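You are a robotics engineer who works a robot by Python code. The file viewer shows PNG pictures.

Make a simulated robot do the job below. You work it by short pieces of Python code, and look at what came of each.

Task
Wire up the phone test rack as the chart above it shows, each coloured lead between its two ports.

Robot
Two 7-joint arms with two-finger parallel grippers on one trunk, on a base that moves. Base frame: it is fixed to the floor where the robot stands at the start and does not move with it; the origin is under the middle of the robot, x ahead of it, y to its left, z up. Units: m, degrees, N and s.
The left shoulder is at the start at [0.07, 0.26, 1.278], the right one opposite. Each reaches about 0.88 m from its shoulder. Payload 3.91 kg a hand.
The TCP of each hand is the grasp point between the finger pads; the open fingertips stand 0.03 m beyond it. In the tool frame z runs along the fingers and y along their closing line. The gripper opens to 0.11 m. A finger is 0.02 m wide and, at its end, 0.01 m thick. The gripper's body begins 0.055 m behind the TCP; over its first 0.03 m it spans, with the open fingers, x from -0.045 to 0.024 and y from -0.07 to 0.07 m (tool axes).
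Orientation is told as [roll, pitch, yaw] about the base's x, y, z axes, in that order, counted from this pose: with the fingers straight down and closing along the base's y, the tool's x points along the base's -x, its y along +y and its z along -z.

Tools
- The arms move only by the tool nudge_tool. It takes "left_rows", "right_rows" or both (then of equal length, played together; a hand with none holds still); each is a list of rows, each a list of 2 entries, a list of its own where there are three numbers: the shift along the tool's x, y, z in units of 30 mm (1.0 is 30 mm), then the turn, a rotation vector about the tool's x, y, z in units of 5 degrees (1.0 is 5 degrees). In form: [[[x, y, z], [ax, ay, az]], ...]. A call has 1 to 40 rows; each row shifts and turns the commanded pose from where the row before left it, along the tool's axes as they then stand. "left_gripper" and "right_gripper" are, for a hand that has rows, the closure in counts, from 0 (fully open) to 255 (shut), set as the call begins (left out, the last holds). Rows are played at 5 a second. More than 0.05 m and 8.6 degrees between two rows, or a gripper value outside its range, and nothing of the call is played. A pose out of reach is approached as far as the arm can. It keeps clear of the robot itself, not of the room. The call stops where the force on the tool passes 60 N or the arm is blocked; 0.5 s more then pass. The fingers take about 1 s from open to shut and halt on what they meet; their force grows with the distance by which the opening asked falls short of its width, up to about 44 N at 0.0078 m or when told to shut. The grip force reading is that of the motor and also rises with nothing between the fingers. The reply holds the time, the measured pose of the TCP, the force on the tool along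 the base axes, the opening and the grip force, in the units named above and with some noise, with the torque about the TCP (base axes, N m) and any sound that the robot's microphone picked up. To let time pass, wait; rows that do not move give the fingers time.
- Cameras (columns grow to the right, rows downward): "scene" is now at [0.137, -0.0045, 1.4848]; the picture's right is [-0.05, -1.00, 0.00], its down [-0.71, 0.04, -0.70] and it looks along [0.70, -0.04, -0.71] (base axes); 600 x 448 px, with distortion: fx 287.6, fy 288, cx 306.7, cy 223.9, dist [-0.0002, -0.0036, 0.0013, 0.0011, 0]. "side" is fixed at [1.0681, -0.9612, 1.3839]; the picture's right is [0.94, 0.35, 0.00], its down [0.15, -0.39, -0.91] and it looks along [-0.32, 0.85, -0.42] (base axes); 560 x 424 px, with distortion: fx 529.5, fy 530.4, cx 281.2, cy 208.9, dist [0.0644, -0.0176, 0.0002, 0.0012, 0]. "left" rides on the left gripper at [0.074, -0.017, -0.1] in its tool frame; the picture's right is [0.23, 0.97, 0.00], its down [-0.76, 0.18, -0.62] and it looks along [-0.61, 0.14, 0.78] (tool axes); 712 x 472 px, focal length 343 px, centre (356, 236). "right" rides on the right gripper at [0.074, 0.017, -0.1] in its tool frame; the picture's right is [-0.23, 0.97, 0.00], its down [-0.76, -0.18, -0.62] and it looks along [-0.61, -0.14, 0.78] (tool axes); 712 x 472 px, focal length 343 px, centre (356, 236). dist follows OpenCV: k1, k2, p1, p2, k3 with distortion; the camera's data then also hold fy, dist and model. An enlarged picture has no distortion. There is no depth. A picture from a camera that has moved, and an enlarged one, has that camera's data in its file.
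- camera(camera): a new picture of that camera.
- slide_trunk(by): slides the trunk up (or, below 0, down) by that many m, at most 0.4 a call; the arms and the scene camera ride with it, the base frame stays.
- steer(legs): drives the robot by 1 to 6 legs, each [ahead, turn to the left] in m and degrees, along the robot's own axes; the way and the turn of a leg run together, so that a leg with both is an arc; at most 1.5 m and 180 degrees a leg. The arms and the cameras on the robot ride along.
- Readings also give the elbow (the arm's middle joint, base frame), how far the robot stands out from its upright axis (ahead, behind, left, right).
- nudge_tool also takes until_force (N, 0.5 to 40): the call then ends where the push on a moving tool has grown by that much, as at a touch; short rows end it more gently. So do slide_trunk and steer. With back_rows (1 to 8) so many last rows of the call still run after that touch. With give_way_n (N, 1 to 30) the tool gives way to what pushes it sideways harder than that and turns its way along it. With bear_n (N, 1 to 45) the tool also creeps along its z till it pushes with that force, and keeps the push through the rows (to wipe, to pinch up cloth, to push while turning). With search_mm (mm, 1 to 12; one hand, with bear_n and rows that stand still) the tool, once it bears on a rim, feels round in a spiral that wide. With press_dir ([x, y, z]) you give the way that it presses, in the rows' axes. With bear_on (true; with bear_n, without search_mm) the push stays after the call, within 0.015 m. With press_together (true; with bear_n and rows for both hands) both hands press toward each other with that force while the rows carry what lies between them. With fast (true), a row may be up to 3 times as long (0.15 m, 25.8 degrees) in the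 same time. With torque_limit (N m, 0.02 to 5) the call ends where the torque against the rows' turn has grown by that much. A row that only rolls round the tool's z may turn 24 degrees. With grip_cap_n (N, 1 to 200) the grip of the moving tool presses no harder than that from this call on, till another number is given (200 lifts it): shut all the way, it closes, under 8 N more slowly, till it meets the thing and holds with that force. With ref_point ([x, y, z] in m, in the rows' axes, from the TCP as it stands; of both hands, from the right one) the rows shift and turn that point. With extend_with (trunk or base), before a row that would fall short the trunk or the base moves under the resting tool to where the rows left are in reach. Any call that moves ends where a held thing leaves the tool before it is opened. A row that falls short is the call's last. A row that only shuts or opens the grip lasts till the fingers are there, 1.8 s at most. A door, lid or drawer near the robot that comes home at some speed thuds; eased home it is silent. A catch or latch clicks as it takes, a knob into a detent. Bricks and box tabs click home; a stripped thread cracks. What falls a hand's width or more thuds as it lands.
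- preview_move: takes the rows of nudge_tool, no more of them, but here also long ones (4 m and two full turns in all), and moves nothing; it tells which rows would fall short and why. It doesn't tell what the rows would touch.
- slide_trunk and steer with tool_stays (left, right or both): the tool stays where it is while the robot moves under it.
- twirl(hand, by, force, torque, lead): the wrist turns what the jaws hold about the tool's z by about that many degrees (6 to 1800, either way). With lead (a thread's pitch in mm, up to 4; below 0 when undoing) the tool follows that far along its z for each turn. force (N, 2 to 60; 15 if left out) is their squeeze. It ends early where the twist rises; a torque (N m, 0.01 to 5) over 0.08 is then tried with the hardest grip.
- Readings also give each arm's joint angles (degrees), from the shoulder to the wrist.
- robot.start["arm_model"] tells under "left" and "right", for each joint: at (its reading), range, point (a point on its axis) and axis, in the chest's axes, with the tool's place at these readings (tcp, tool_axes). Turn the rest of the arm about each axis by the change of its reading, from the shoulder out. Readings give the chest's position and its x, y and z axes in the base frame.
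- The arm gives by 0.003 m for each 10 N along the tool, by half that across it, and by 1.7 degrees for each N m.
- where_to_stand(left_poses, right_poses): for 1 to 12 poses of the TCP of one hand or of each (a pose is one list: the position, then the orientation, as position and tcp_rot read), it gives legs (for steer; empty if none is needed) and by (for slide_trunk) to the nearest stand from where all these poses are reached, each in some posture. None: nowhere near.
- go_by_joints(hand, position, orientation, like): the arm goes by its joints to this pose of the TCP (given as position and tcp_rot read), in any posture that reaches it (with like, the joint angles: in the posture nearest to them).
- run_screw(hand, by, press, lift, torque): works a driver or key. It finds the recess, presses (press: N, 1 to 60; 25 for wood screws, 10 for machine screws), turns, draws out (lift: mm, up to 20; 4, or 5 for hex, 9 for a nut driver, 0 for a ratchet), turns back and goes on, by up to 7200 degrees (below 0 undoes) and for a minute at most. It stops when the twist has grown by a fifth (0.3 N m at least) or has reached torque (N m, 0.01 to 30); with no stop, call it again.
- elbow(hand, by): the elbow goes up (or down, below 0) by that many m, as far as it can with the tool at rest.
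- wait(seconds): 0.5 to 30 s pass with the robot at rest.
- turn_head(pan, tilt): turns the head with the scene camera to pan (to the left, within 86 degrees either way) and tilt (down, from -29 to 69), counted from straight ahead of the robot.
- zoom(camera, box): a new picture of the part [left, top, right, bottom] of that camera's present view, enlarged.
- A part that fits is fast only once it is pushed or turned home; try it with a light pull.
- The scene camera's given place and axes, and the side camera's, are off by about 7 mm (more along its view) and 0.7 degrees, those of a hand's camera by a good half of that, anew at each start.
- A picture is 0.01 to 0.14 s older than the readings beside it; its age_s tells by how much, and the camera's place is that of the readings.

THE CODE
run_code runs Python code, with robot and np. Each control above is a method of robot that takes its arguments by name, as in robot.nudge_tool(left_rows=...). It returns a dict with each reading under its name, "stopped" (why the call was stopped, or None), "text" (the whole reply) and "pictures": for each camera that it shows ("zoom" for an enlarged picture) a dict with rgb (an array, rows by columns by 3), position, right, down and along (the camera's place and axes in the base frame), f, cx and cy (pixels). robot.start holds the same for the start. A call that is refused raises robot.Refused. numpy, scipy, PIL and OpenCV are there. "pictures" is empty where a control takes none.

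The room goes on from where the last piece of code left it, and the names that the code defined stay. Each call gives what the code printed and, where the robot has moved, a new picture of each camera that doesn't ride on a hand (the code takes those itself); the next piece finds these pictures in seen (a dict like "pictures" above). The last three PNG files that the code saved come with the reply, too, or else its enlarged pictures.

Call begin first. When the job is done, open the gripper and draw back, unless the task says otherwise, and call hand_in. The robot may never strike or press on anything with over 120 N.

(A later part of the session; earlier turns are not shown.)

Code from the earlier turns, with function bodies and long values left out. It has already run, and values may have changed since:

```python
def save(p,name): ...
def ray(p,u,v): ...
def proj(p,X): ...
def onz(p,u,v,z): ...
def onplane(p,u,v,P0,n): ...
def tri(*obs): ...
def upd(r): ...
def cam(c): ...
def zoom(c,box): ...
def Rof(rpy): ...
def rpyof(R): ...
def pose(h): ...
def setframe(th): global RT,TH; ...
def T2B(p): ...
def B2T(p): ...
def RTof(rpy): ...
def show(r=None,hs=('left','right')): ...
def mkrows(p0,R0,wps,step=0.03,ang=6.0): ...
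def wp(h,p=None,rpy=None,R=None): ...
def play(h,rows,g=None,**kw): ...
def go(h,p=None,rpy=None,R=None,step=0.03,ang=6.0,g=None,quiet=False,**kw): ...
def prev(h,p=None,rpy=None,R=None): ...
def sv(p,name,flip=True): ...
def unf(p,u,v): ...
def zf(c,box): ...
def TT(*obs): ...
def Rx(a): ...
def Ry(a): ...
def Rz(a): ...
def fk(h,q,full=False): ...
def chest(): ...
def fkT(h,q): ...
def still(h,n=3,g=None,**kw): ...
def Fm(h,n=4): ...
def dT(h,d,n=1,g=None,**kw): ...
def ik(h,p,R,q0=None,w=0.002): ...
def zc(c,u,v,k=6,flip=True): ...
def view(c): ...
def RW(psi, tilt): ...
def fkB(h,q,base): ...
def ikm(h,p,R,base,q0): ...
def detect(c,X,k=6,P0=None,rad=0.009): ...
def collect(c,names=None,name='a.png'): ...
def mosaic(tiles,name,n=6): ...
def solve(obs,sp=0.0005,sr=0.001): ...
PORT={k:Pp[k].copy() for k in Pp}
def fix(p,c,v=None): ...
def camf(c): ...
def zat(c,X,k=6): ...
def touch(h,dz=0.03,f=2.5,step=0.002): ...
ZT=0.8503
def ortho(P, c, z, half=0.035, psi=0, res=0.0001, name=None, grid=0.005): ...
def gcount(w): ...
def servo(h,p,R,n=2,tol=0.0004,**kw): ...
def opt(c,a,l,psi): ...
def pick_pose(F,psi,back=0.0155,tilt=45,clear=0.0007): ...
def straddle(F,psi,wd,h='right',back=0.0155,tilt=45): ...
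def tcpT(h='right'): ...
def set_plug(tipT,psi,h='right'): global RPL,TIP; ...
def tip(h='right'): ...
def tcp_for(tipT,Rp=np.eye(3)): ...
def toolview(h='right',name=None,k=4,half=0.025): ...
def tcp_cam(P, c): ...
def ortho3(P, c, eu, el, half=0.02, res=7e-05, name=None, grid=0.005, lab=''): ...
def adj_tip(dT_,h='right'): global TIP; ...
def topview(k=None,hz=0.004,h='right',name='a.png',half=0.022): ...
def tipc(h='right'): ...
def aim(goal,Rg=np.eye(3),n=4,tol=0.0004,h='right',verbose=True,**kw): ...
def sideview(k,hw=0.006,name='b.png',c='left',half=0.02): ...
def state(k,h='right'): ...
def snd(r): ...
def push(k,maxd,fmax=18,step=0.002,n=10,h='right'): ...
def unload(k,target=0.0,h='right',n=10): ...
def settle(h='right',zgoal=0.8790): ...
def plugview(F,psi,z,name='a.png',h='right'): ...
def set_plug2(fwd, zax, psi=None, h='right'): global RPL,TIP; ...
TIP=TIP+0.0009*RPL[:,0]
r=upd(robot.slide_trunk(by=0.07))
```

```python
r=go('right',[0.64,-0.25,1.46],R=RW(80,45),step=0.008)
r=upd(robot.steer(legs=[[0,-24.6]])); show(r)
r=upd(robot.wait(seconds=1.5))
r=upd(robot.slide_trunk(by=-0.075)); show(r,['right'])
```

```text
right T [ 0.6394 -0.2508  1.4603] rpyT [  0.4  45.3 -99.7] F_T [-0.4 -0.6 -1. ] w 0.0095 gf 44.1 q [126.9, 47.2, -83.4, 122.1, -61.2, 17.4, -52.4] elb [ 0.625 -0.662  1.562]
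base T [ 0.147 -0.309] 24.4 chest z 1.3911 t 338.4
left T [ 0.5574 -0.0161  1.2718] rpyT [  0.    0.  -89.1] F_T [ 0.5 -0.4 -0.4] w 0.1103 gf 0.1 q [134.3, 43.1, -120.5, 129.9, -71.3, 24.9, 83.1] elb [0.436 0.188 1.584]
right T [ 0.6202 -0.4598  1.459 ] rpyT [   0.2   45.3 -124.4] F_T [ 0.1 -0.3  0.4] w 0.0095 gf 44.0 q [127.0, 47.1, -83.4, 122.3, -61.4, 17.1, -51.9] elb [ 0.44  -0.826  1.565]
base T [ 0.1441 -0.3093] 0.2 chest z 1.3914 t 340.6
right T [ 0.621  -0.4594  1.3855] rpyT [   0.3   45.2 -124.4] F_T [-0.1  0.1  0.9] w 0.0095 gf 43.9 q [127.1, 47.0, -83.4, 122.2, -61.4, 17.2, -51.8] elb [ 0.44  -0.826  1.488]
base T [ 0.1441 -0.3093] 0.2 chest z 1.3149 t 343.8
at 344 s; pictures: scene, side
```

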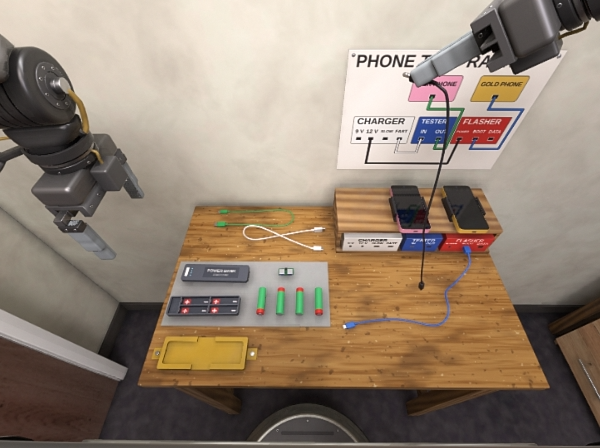

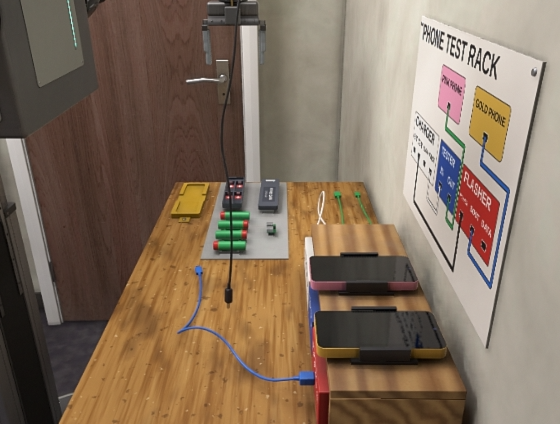

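```python
print(TT((seen['scene'],421,289),(seen['side'],228,307)))
r=go('right',[0.66,-0.39,1.385],R=RW(55,45),step=0.006); upd(robot.wait(seconds=1))
r=go('right',[0.65,-0.41,1.35],R=RW(55,45),step=0.005)
r=go('right',[0.61,-0.52,1.28],R=RW(50,45),step=0.01)
save(cam('scene'),'a.png')
r=go('right',[0.58,-0.62,1.12],R=RW(30,45),step=0.012)
```

```text
(array([ 0.5753, -0.5778,  0.8884]), [0.0026, 0.0026])
right T [ 0.6602 -0.3883  1.3852] rpyT [   0.3   45.3 -124.8] F_T [-0.5 -0.  -0.5] w 0.0095 gf 44.0 q [124.4, 34.8, -84.5, 113.1, -60.6, 11.9, -51.3] elb [ 0.485 -0.761  1.504]
base T [ 0.1441 -0.3093] 0.2 chest z 1.3149 t 351.3
right T [ 0.6502 -0.4103  1.3496] rpyT [  -0.2   45.1 -125.3] F_T [-0.6  0.4 -0.1] w 0.0095 gf 43.9 q [121.0, 39.4, -84.7, 119.5, -59.7, 8.9, -51.0] elb [ 0.483 -0.789  1.479]
base T [ 0.1441 -0.3093] 0.2 chest z 1.3149 t 354.5
right T [ 0.6095 -0.5203  1.2803] rpyT [   0.1   44.4 -129.7] F_T [ 0.6 -0.5 -0.2] w 0.0095 gf 43.8 q [117.9, 59.4, -87.9, 135.2, -58.9, 5.4, -54.0] elb [ 0.407 -0.878  1.421]
base T [ 0.1441 -0.3093] 0.2 chest z 1.3175 t 357.8
right T [ 0.5871 -0.6017  1.1482] rpyT [  -0.7   44.9 -146.7] F_T [ 0.2  0.3 -0.5] w 0.0095 gf 43.4 q [138.5, 66.8, -146.7, 143.8, -31.1, -22.0, -62.3] elb [ 0.346 -0.913  1.423]
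base T [ 0.1441 -0.3093] 0.2 chest z 1.316 t 361.4
at 361 s; pictures: scene, side, a.png
```

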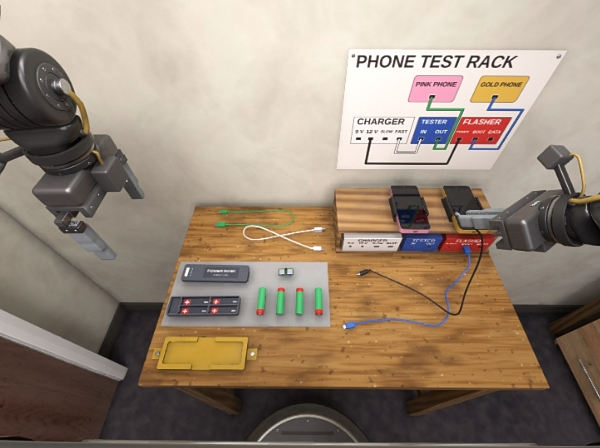

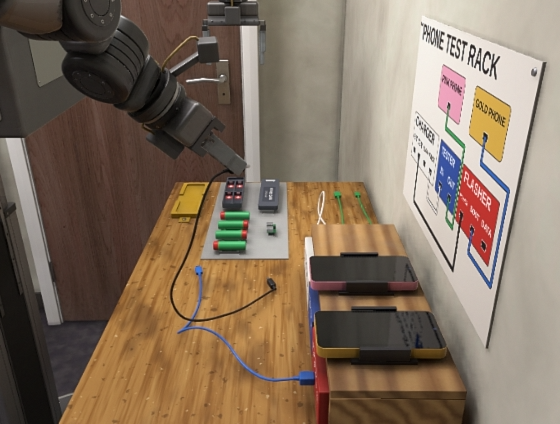

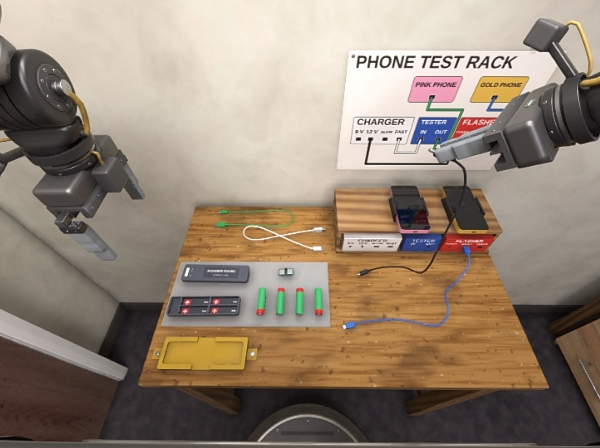

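```python
r=go('right',[0.62,-0.68,1.02],R=RW(10,45),step=0.012,ang=4)
p,R=tcp_for(PORT['POWER']-[0.035,0,-0.02]); r=go('right',p,R=R,step=0.012,ang=4)
r=go('left',[0.60,-0.36,1.05],[0,-30,-75])
r=go('left',[0.62,-0.50,0.96],[0,-40,-75])
p,R=tcp_for(PORT['POWER']-[0.008,0,0]); r=go('right',p,R=R,step=0.006,until_force=4)
aim(PORT['POWER']-[0.005,0,0],n=2,until_force=4)
topview('POWER',hz=0); sideview('POWER',hw=0); sv(cam('left'),'c.png')
```

```text
right T [ 0.6227 -0.6808  1.0208] rpyT [  -0.1   45.3 -170.1] F_T [ 0.5 -0.1  0.2] w 0.0095 gf 44.1 q [97.7, 74.3, -127.9, 132.1, -19.8, -43.1, -71.3] elb [ 0.346 -0.928  1.31 ]
base T [ 0.1441 -0.3093] 0.2 chest z 1.312 t 364.4
right T [ 0.6291 -0.685   0.9309] rpyT [  -0.1   45.  -179.9] F_T [0.2 0.5 0.1] w 0.0095 gf 43.9 q [76.2, 66.9, -123.5, 123.0, 0.2, -52.5, -77.6] elb [ 0.38  -0.911  1.247]
base T [ 0.1441 -0.3093] 0.2 chest z 1.3072 t 366.4
left T [ 0.6001 -0.3596  1.0525] rpyT [  0.  -29.9 -74.8] F_T [ 0.4  0.1 -0.4] w 0.1103 gf 0.0 q [99.3, 9.8, -109.8, 112.2, -42.7, -11.1, 114.0] elb [ 0.588 -0.017  1.363]
base T [ 0.1441 -0.3093] 0.2 chest z 1.3143 t 369.7
left T [ 0.6212 -0.4992  0.9586] rpyT [ -0.  -39.9 -75.1] F_T [ 0.2 -1.1  0.1] w 0.1103 gf 0.2 q [82.1, -5.9, -112.9, 85.5, -27.8, -15.3, 98.9] elb [ 0.584 -0.117  1.257]
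base T [ 0.1441 -0.3093] 0.2 chest z 1.3181 t 371.5
right T [ 0.657  -0.686   0.9105] rpyT [ -0.2  44.5 179.5] F_T [-0.1  0.1 -0.1] w 0.0095 gf 44.1 q [74.2, 61.8, -123.5, 115.0, 0.8, -49.4, -75.1] elb [ 0.406 -0.893  1.246]
base T [ 0.1441 -0.3093] 0.2 chest z 1.3181 t 373.2
 err mm [ 4.67 -0.57 -0.71] deg 0.54 reading diff [ 1.4 -0.8 -0.5]
 err mm [-0.63  1.11 -0.26] deg 0.2 reading diff [0.1 1.7 1.4]
 err mm [-0.44 -0.46 -1.75] deg 0.24 reading diff [ 0.2  0.3 -2.2]
port seen - model [ 0.     -0.8545  3.8949]
tip-port [-4.5597  0.4637  1.7487] plug rpy [ 0.03 -0.22  0.09]
at 375 s; pictures: scene, side, a.png, b.png, c.png
```

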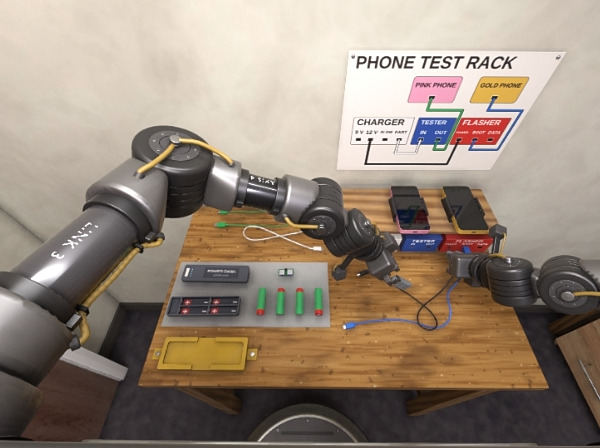

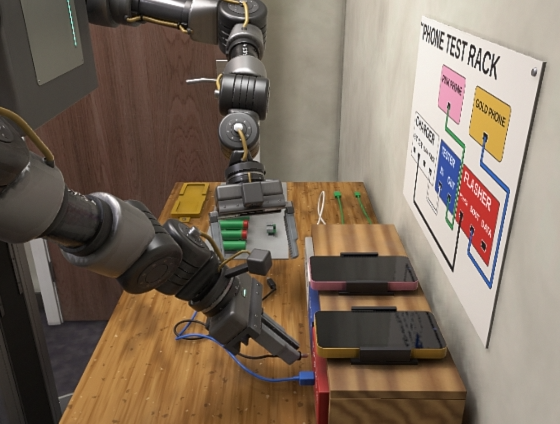

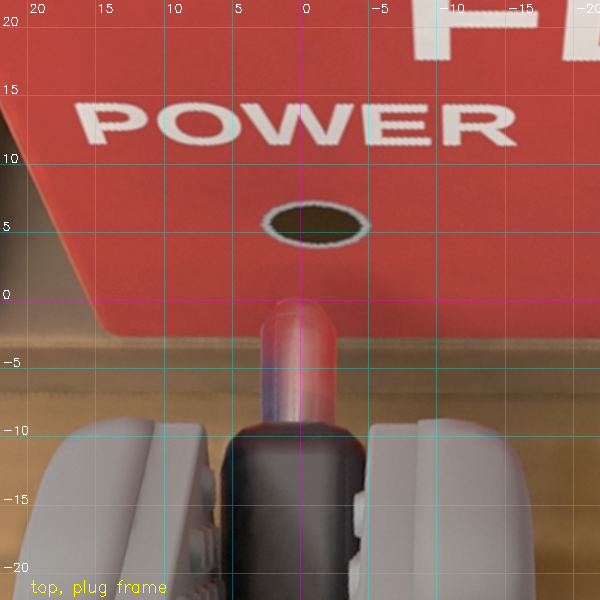

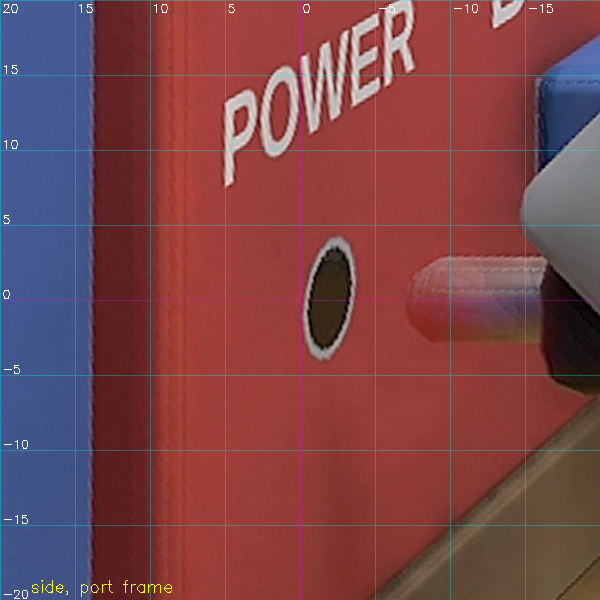

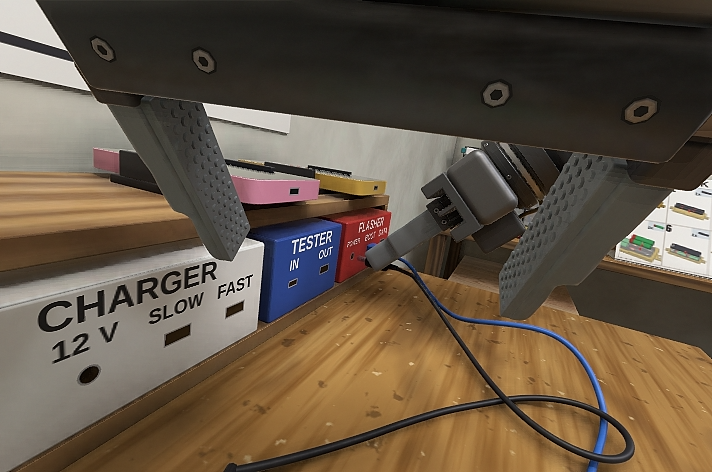

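```python
r=dT('right',[0.002,-0.0012,-0.0002],2)
r=dT('right',[0.006,0,0],6,until_force=6); snd(r); state('POWER')
def push2(k,fmax=15,step=0.0015,n=14,h='right'):
    snapped=False
    d,Fo=state(k,h)
    for i in range(n):
        lat=np.clip(np.array([0,Fo[1],Fo[2]])*0.0001,-0.0005,0.0005)
        r=dT(h,np.array([step,0,0])+lat,2); snd(r); snapped|=('snap' in r['text'] or 'click' in r['text'])
        r2=still(h,3); snd(r2); snapped|=('snap' in r2['text'] or 'click' in r2['text']); Fo=B2T(r2[h+'_mean force'])
        print('tip-port',((tipc(h)[0]-PORT[k])*1000).round(1),'F',Fo.round(1))
        if Fo[0]<-fmax or r['stopped'] or (snapped and Fo[0]<-10): break
    return snapped
topview(hz=0); sideview('POWER',hw=0);
```

```text
tip-port [2.7  0.38 0.03] F [-1.5  1.9 -1.7] M [0.07 0.09 0.06] w 0.0095 rpy [0.1 0.  0.2]
at 378 s; pictures: scene, side, a.png, b.png
```

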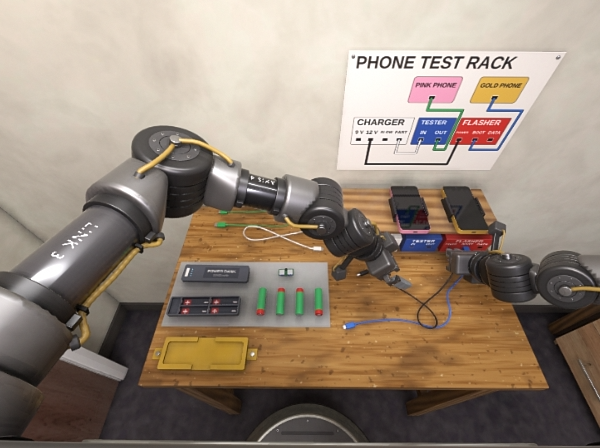

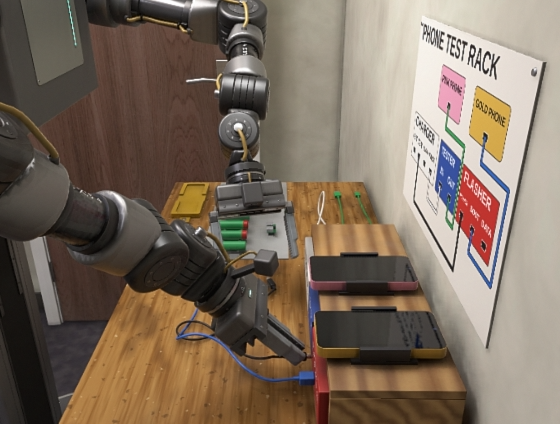

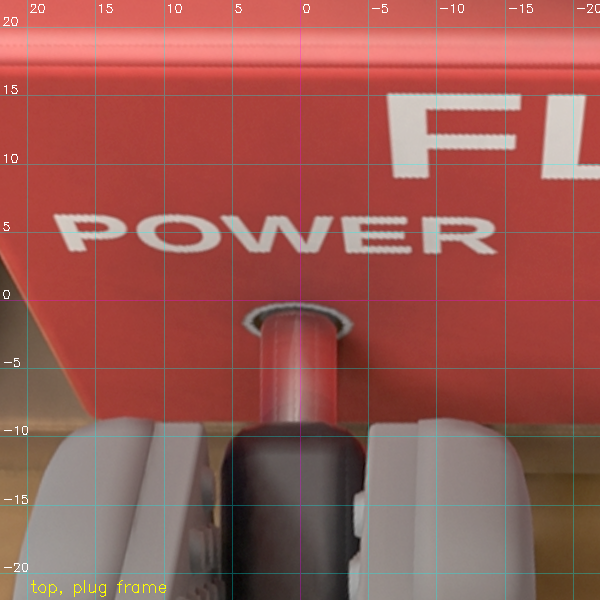

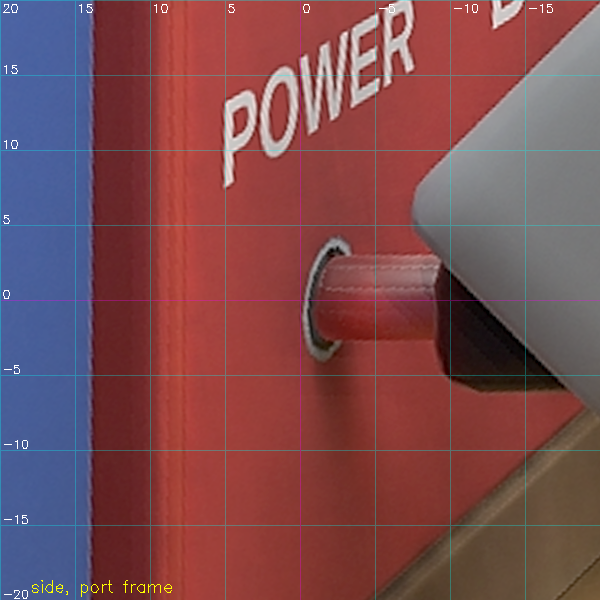

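```python
print(push2('POWER',fmax=16)); topview(hz=0); sideview('POWER',hw=0.0055);
```

```text
tip-port [2.7  0.4  0.03] F [-1.7  1.9 -1.5] M [0.08 0.09 0.08] w 0.0095 rpy [0.1 0.  0.2]
tip-port [ 2.3 -1.   0.9] F [-2.7  1.5 -2. ]
tip-port [ 2.4 -0.3  0.1] F [-4.2  1.   0.1]
tip-port [ 4.5 -0.1  0. ] F [-5.  -0.8  0.7]
tip-port [5.1 0.5 0. ] F [-6.8 -0.8 -0.7]
tip-port [ 5.8  0.6 -0. ] F [-8.7 -0.7  1.3]
tip-port [ 6.7 -0.4  0.6] F [-10.4   1.1  -0.2]
tip-port [ 9.1 -0.4 -1.2] F [-7.9  0.4  1.4]
>> heard: snap
tip-port [ 9.8 -0.3 -0.2] F [-8.5  0.2  1.4]
tip-port [10.6  0.6  0.4] F [-10.8  -1.1  -0.2]
True
left: port seen - model [ 0.     -0.9043 -3.907 ]
at 391 s; pictures: scene, side, a.png, b.png
```

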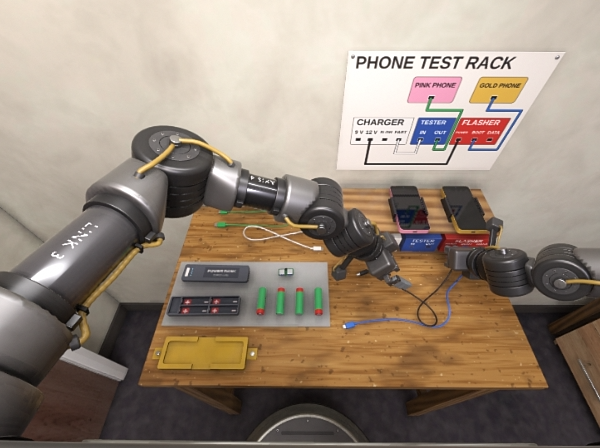

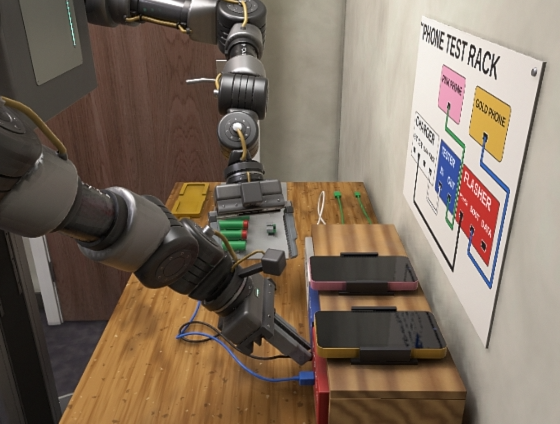

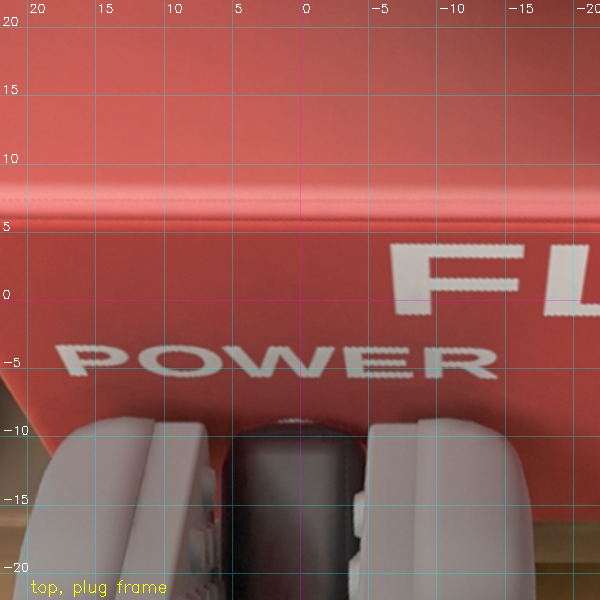

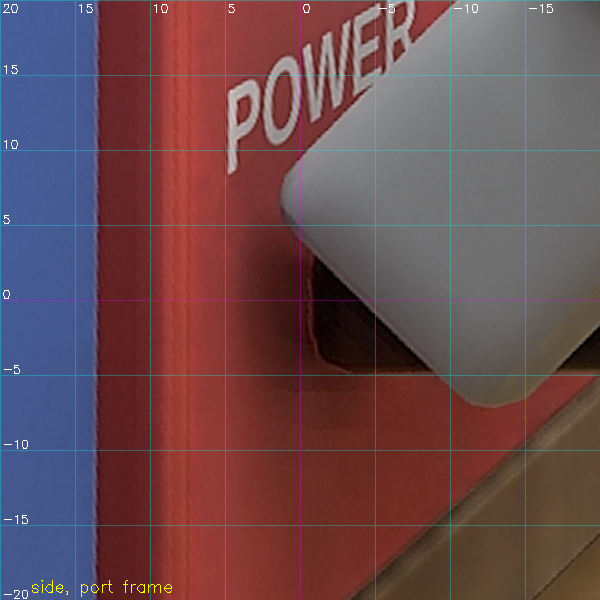

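```python
def release(k,wd,h='right'):
    unload(k,2.2); unload(k,-0.5)
    r=still(h,4,g=gcount(wd)); snd(r)
    r=play(h,[[[0,0,-0.25],[0,0,0]]]*6); snd(r); show(r,[h])
release('POWER',0.019)
sv(zat('left',PORT['POWER']-[0.012,0,0],5),'a.png'); sv(zat('right',PORT['POWER']-[0.012,0,0],4),'b.png',False)
r=go('right',[0.60,-0.69,1.00],R=RW(10,45))
r=go('left',[0.59,-0.36,1.06],[0,-25,-75])
r=go('left',[0.57,-0.10,1.15],[0,-5,-80])
S=cam('scene'); save(zoom('scene',[320,220,500,355]),'c.png')
```

```text
tip-port [11.28  0.02 -0.08] F [3.8 0.3 0.2] M [-0.05 -0.1   0.03] w 0.0095 rpy [-0.1 -0.4  0.2]
tip-port [10.52 -0.2   0.28] F [-2.1  0.7  0.7] M [0.01 0.03 0.05] w 0.0095 rpy [-0.1 -0.1  0.1]
right T [ 0.644  -0.6868  0.9416] rpyT [  -0.2   44.9 -179.7] F_T [-0.1 -0.2 -0.7] w 0.0186 gf 0.1 q [76.5, 66.0, -121.2, 120.8, -4.1, -50.9, -74.7] elb [ 0.386 -0.907  1.263]
base T [ 0.1441 -0.3093] 0.2 chest z 1.3177 t 403.2
right T [ 0.6004 -0.6891  1.0005] rpyT [   0.3   45.  -170. ] F_T [-0.1  0.5 -0.9] w 0.0186 gf 0.1 q [83.0, 77.7, -119.2, 132.0, -12.7, -44.3, -80.9] elb [ 0.319 -0.936  1.291]
base T [ 0.1441 -0.3093] 0.3 chest z 1.3177 t 404.2
left T [ 0.5877 -0.36    1.0602] rpyT [  0.  -25.4 -75. ] F_T [ 0.8 -0.2 -0.2] w 0.1103 gf 0.2 q [101.6, 7.4, -108.4, 113.1, -47.8, -8.3, 118.6] elb [ 0.586 -0.028  1.378]
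base T [ 0.1441 -0.3093] 0.2 chest z 1.313 t 406.1
left T [ 0.5705 -0.0989  1.151 ] rpyT [  0.   -4.7 -80.1] F_T [ 0.3  1.  -0.8] w 0.1103 gf 0.0 q [122.6, 34.5, -114.4, 128.6, -64.8, 16.7, 102.7] elb [0.497 0.14  1.48 ]
base T [ 0.1441 -0.3093] 0.2 chest z 1.3157 t 408.6
at 409 s; pictures: scene, side, a.png, b.png, c.png
```

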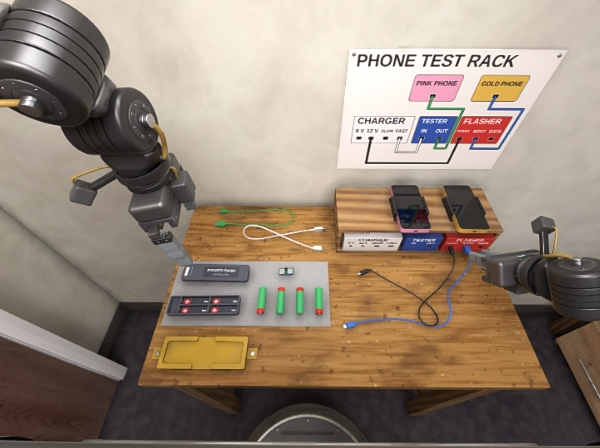

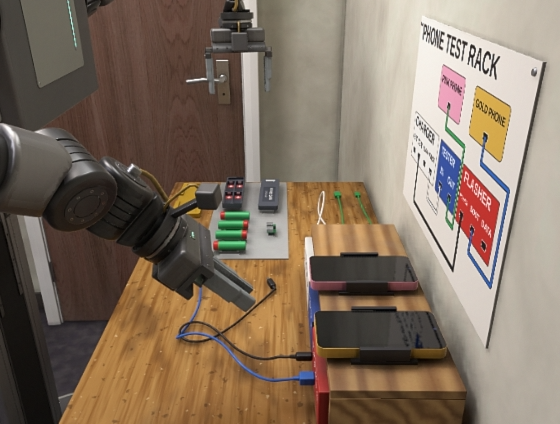

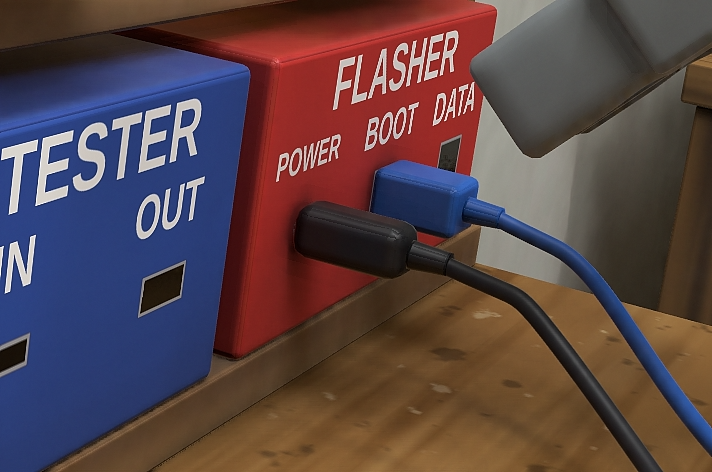

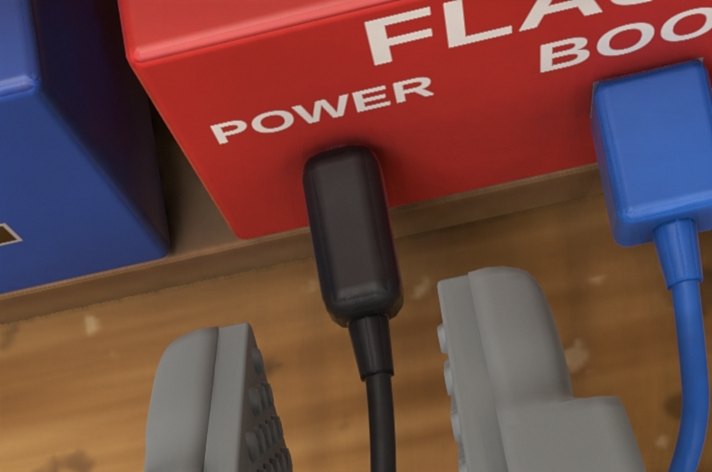

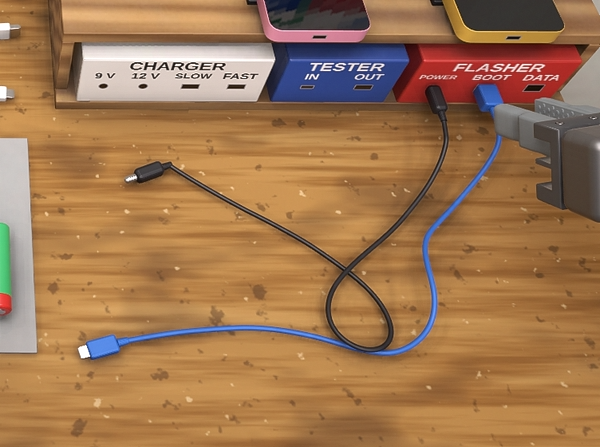

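```python
c=B2T(onz(S,364,271.5,0.856)); print(c)
r=go('left',[0.60,-0.38,1.03],[0,-20,-65],g=gcount(0.045))
r=go('left',[0.62,-0.43,0.94],[0,-30,-65]); still('left',2)
Z=zat('left',c,4); ortho(Z,c,0.856,psi=115,name='a.png',half=0.03); sv(cam('left'),'b.png')
```

```text
[ 0.6354 -0.4571  0.856 ]
left T [ 0.6021 -0.3829  1.0286] rpyT [ -0.2 -19.7 -65. ] F_T [-0.5  0.2 -0.5] w 0.0445 gf 0.0 q [99.8, -1.1, -110.5, 104.0, -52.2, -7.8, 128.7] elb [ 0.588 -0.085  1.37 ]
base T [ 0.1441 -0.3093] 0.2 chest z 1.3146 t 411.4
left T [ 0.6194 -0.4288  0.9403] rpyT [  0.5 -30.5 -65.4] F_T [ 0.6  0.1 -0.9] w 0.0445 gf 0.2 q [86.3, -3.2, -116.7, 93.7, -36.5, -20.3, 115.0] elb [ 0.59  -0.098  1.277]
base T [ 0.1441 -0.3093] 0.2 chest z 1.3159 t 412.8
at 413 s; pictures: scene, side, a.png, b.png
```

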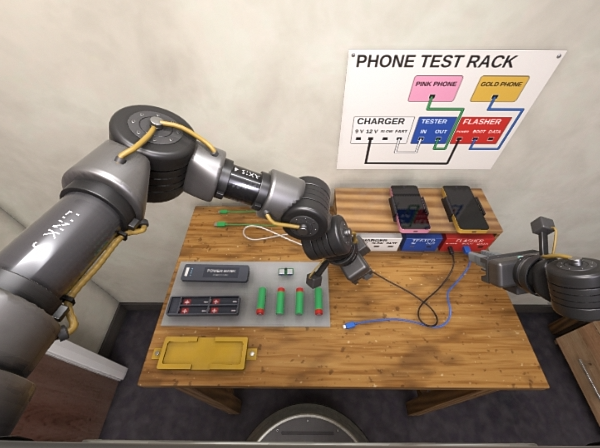

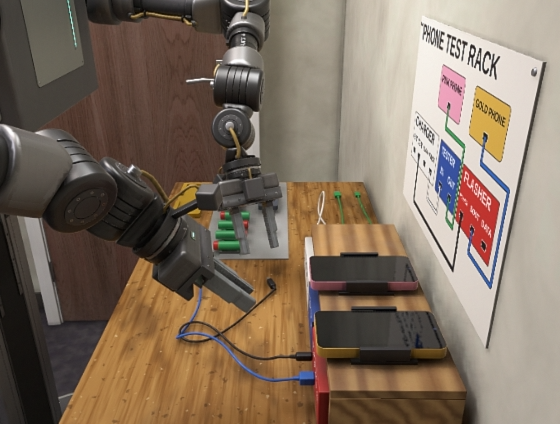

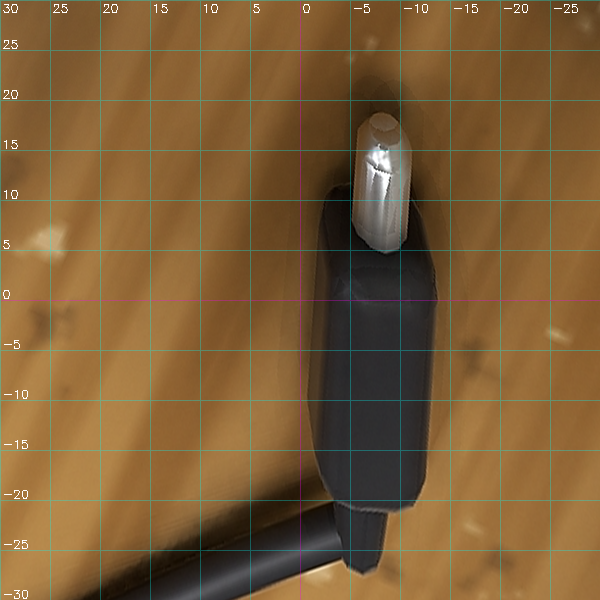

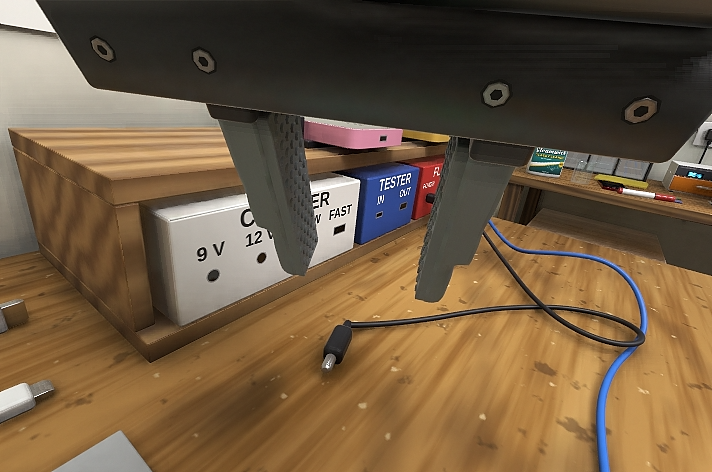

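```python
cb=opt(c,-3,-7.3,115)
def lpose(cb,psi,z):
    R=Rof([0,-30,psi-180]); return np.array([cb[0],cb[1],z])-R@np.array([0.01,0,0.03]),R
p,R=lpose(cb,112,ZT+0.02); r=go('left',p,R=R,g=gcount(0.028))
p,R=lpose(cb,112,ZT+0.0012); r=go('left',p,R=R,step=0.003,until_force=3)
sv(cam('left'),'a.png')
r=still('left',5,g=255,grip_cap_n=20); show(r,['left'])
p,R=lpose(cb,112,ZT+0.010); r=go('left',p,R=R,step=0.004)
p,R=lpose([0.605,-0.44],55,ZT+0.010); r=go('left',p,R=R,step=0.008,ang=4)
p,R=lpose([0.605,-0.44],55,ZT+0.0012); r=go('left',p,R=R,step=0.002,until_force=3)
r=still('left',4,g=gcount(0.028))
p,R=lpose([0.605,-0.44],55,ZT+0.05); r=go('left',p,R=R,step=0.01)
sv(cam('left'),'b.png')
```

```text
left T [ 0.6405 -0.4503  0.9021] rpyT [ -0.6 -29.9 -67.5] F_T [ 0.  -0.5 -0.3] w 0.0285 gf 0.1 q [81.4, -6.6, -118.3, 80.7, -32.8, -13.2, 106.0] elb [ 0.581 -0.119  1.247]
base T [ 0.1441 -0.3093] 0.2 chest z 1.316 t 414.2
left T [ 0.639  -0.452   0.8823] rpyT [ -0.1 -30.  -67.8] F_T [-0.4  0.1  0.3] w 0.0285 gf 0.0 q [80.1, -7.7, -120.9, 78.8, -30.3, -13.5, 105.5] elb [ 0.577 -0.126  1.235]
base T [ 0.1441 -0.3093] 0.2 chest z 1.3143 t 416.0
left T [ 0.641  -0.4529  0.8825] rpyT [  0.  -30.  -67.8] F_T [ 1.3 -0.   1.4] w 0.0101 gf 21.1 q [80.2, -7.7, -120.8, 78.7, -30.4, -13.4, 105.5] elb [ 0.577 -0.126  1.235]
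base T [ 0.1441 -0.3093] 0.2 chest z 1.3143 t 418.3
left T [ 0.6387 -0.4493  0.8917] rpyT [ -0.1 -30.  -68.3] F_T [-0.2 -0.7  0.1] w 0.0101 gf 20.4 q [81.1, -7.0, -120.2, 80.3, -31.1, -13.4, 105.6] elb [ 0.58  -0.122  1.24 ]
base T [ 0.1441 -0.3093] 0.2 chest z 1.3142 t 419.4
left T [ 0.6102 -0.4349  0.89  ] rpyT [   0.4  -29.7 -124.7] F_T [-0.1 -0.6 -0.6] w 0.0101 gf 20.8 q [82.3, -10.6, -124.9, 66.2, -32.6, 25.2, 52.5] elb [ 0.575 -0.144  1.252]
base T [ 0.1441 -0.3093] 0.2 chest z 1.3195 t 422.9
left T [ 0.608  -0.4346  0.8839] rpyT [  -0.1  -30.1 -124.9] F_T [-0.1  1.5  0.1] w 0.0101 gf 20.7 q [81.3, -11.0, -125.5, 64.8, -32.5, 26.1, 51.7] elb [ 0.575 -0.146  1.244]
base T [ 0.1441 -0.3093] 0.2 chest z 1.3195 t 424.1
left T [ 0.609  -0.4347  0.9317] rpyT [  -0.2  -30.  -124.9] F_T [-0.8 -0.5  0.3] w 0.0281 gf 0.0 q [86.5, -8.9, -121.4, 71.2, -35.5, 25.6, 54.4] elb [ 0.583 -0.133  1.281]
base T [ 0.1441 -0.3093] 0.2 chest z 1.3194 t 426.7
at 427 s; pictures: scene, side, a.png, b.png
```

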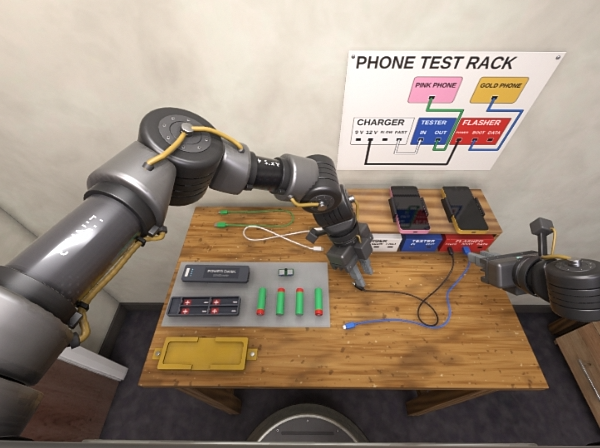

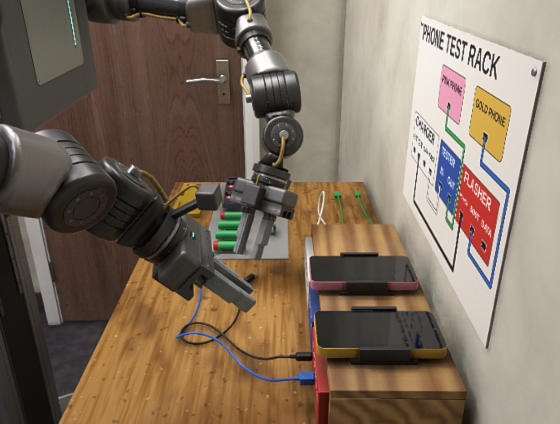

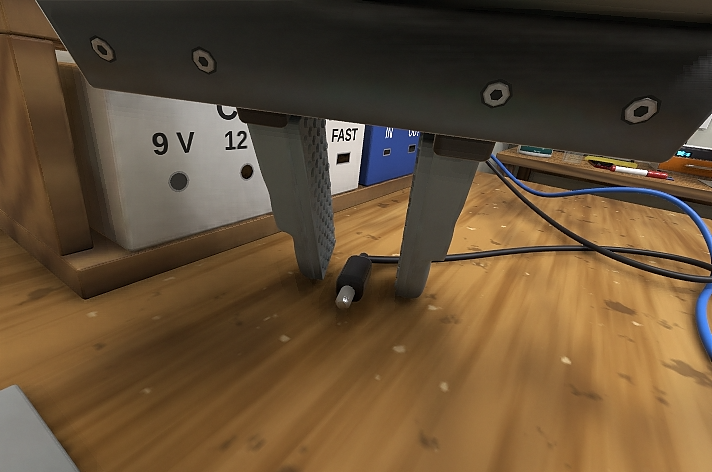

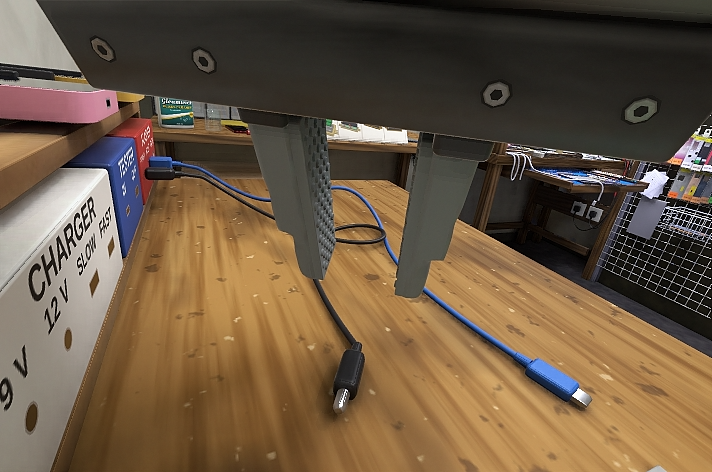

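```python
r=go('left',[0.60,-0.38,1.0],[0,-30,-100])
r=go('left',[0.61,-0.24,1.0],[0,-35,-70],g=0)
def hover(c,psi,z=0.925,g=0.04,h='right'):
    p,R=pick_pose(c,psi,0.02); p[2]=z
    r=go(h,p+[0,0,0.06],R=R,g=gcount(g),step=0.02,quiet=True); r=go(h,p,R=R,step=0.015); still(h,2)
c=np.array([0.611,-0.432]); hover(c,55)
plugview(c,55,0.861); sv(cam('right'),'b.png',False)
```

```text
left T [ 0.5978 -0.382   1.0008] rpyT [  0.1 -30.1 -99.5] F_T [ 0.3 -0.1 -0.3] w 0.0281 gf 0.0 q [90.9, 7.3, -110.6, 99.2, -39.8, 2.1, 81.5] elb [ 0.593 -0.032  1.315]
base T [ 0.1441 -0.3093] 0.2 chest z 1.3194 t 428.2
left T [ 0.6107 -0.2384  0.9964] rpyT [  0.1 -35.1 -70.1] F_T [-0.5  0.2 -0.1] w 0.1096 gf 0.0 q [88.6, 32.2, -112.8, 119.0, -33.8, -18.4, 94.9] elb [0.549 0.127 1.3  ]
base T [ 0.1441 -0.3093] 0.2 chest z 1.3178 t 429.7
right T [ 0.5932 -0.4591  0.9248] rpyT [   0.3   45.  -124.8] F_T [-0.6  0.7 -0.5] w 0.0396 gf 0.0 q [73.8, 47.7, -119.7, 122.2, -5.5, -30.3, -104.6] elb [ 0.478 -0.833  1.223]
base T [ 0.1441 -0.3093] 0.2 chest z 1.3123 t 434.0
at 434 s; pictures: scene, side, a.png, b.png
```

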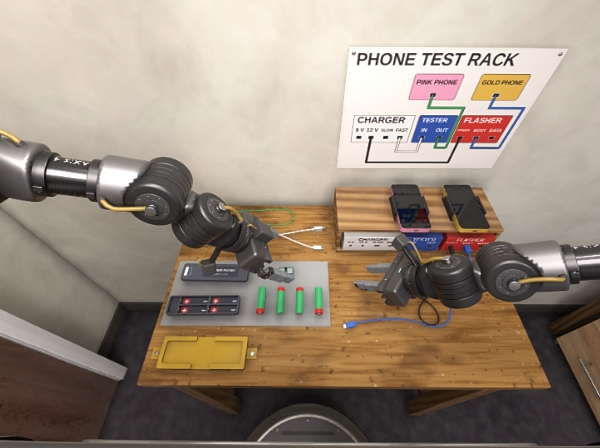

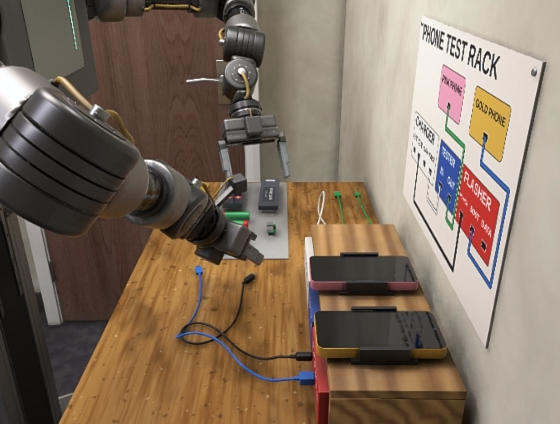

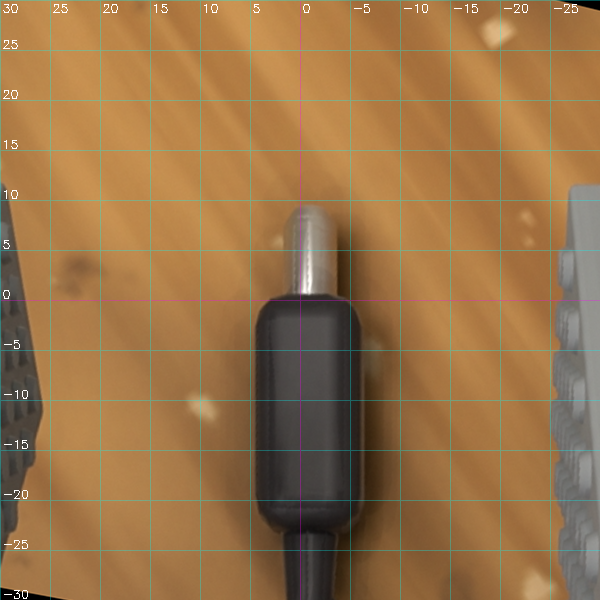

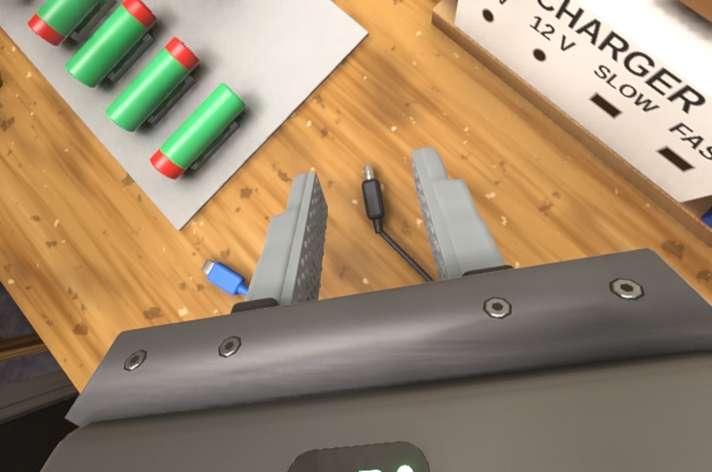

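```python
F=opt(c,1.3,-0.7,55); psi=55
p,R=straddle(F,psi,0.024,back=0.0175); settle(); plugview(F,psi,0.861)
r=still('right',5,g=255); show(r,['right'])
set_plug2(0.0274,ZT+0.0055); topview(hz=0,name='b.png');
```

```text
right T [ 0.5943 -0.4565  0.88  ] rpyT [   0.2   44.9 -124.8] F_T [-0.1 -0.3 -0.1] w 0.0246 gf 0.0 q [67.4, 45.1, -120.0, 115.2, 0.3, -28.0, -109.9] elb [ 0.473 -0.821  1.19 ]
base T [ 0.1441 -0.3093] 0.2 chest z 1.3151 t 440.3
aim [ 0.5942 -0.4573  0.8793]
settled [ 0.5933 -0.4567  0.8788] [-0.05 -0.13  0.36]
right T [ 0.594  -0.4557  0.8782] rpyT [  -0.2   45.  -125.1] F_T [-0.1 -0.6 -0.7] w 0.0095 gf 44.0 q [67.2, 45.1, -120.0, 114.9, 0.4, -27.6, -109.9] elb [ 0.475 -0.819  1.19 ]
base T [ 0.1441 -0.3093] 0.2 chest z 1.3151 t 445.6
TIP [13.102  1.5   45.667] corner z 0.8504708510695927 psi 54.86405251591747
at 446 s; pictures: scene, side, a.png, b.png
```

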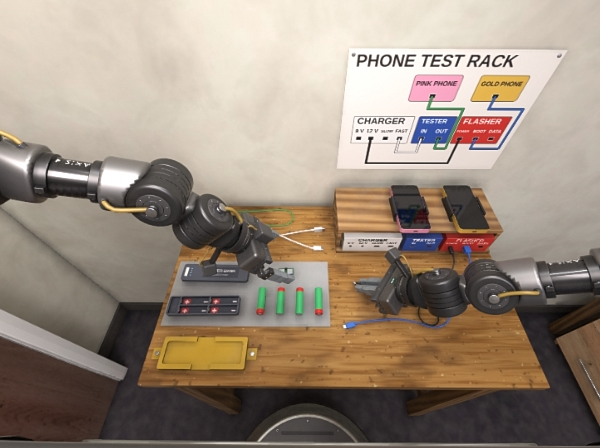

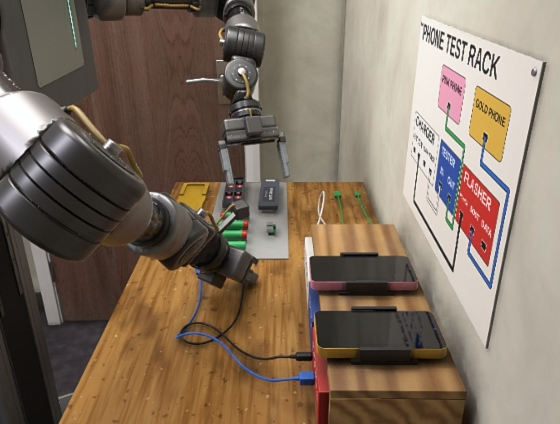

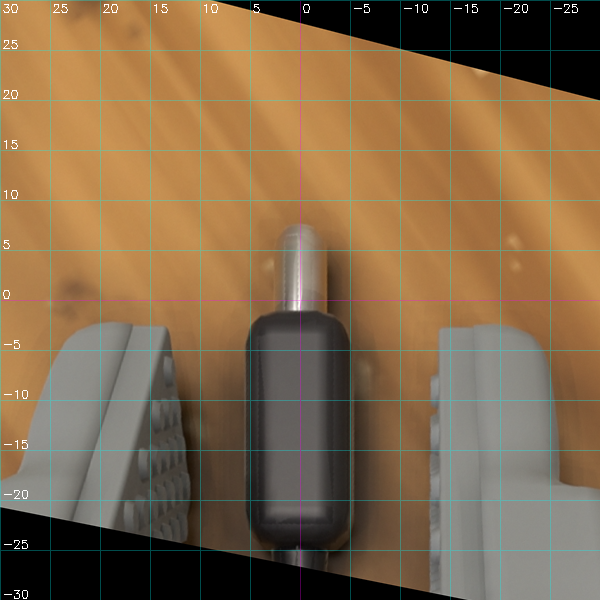

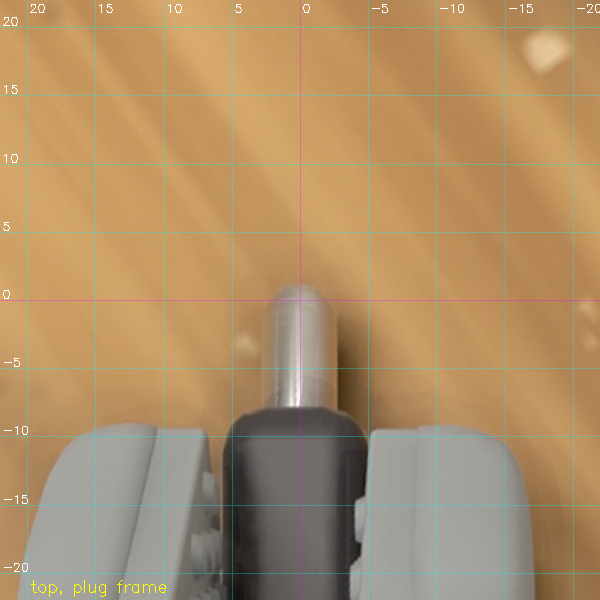

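```python
TIP=TIP+0.001*RPL[:,0]
p,R=tcpT(); r=go('right',p+[0,0,0.04],R=R,step=0.01)
p,R=tcp_for(PORT['12V']-[0.035,0,-0.01]); prev('right',p,R=R); r=go('right',p,R=R,step=0.012,ang=4)
r=go('left',[0.61,-0.28,0.96],[0,-40,-70])
p,R=tcp_for(PORT['12V']-[0.005,0,0]); r=go('right',p,R=R,step=0.005,until_force=4); still('right',3)
topview('12V',hz=0); sideview('12V',hw=0); sv(cam('left'),'c.png')
```

```text
right T [ 0.5939 -0.4557  0.9182] rpyT [  -0.2   45.  -125.1] F_T [-0.1 -0.8 -0.5] w 0.0095 gf 44.5 q [72.8, 46.7, -120.0, 120.6, -4.3, -29.8, -105.1] elb [ 0.477 -0.826  1.221]
base T [ 0.1441 -0.3093] 0.2 chest z 1.3151 t 446.9
every row is in reach
right T [ 0.6308 -0.4539  0.9187] rpyT [ -0.2  45.2 179.6] F_T [-0.4  0.  -0.8] w 0.0095 gf 44.0 q [28.1, 23.8, -48.8, 118.2, -72.1, -88.1, -54.7] elb [ 0.401 -0.7    1.01 ]
base T [ 0.1441 -0.3093] 0.2 chest z 1.3151 t 450.5
left T [ 0.6089 -0.2794  0.9602] rpyT [  0.1 -39.8 -70.3] F_T [-0.2 -0.   0.1] w 0.1096 gf 0.1 q [80.8, 28.1, -111.5, 114.6, -27.2, -22.9, 88.9] elb [0.556 0.103 1.246]
base T [ 0.1441 -0.3093] 0.2 chest z 1.3151 t 451.3
right T [ 0.658  -0.4517  0.911 ] rpyT [ -0.2  45.1 179.7] F_T [-0.9 -0.6 -0.9] w 0.0095 gf 43.7 q [45.7, 28.4, -73.0, 112.3, -61.3, -80.3, -43.8] elb [ 0.472 -0.722  1.08 ]
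base T [ 0.1441 -0.3093] 0.2 chest z 1.3154 t 453.2
port seen - model [ 0.     -2.657  -0.8673]
tip-port [-6.1932  0.2964  1.0317] plug rpy [ 0.03 -0.01 -0.41]
at 454 s; pictures: scene, side, a.png, b.png, c.png
```

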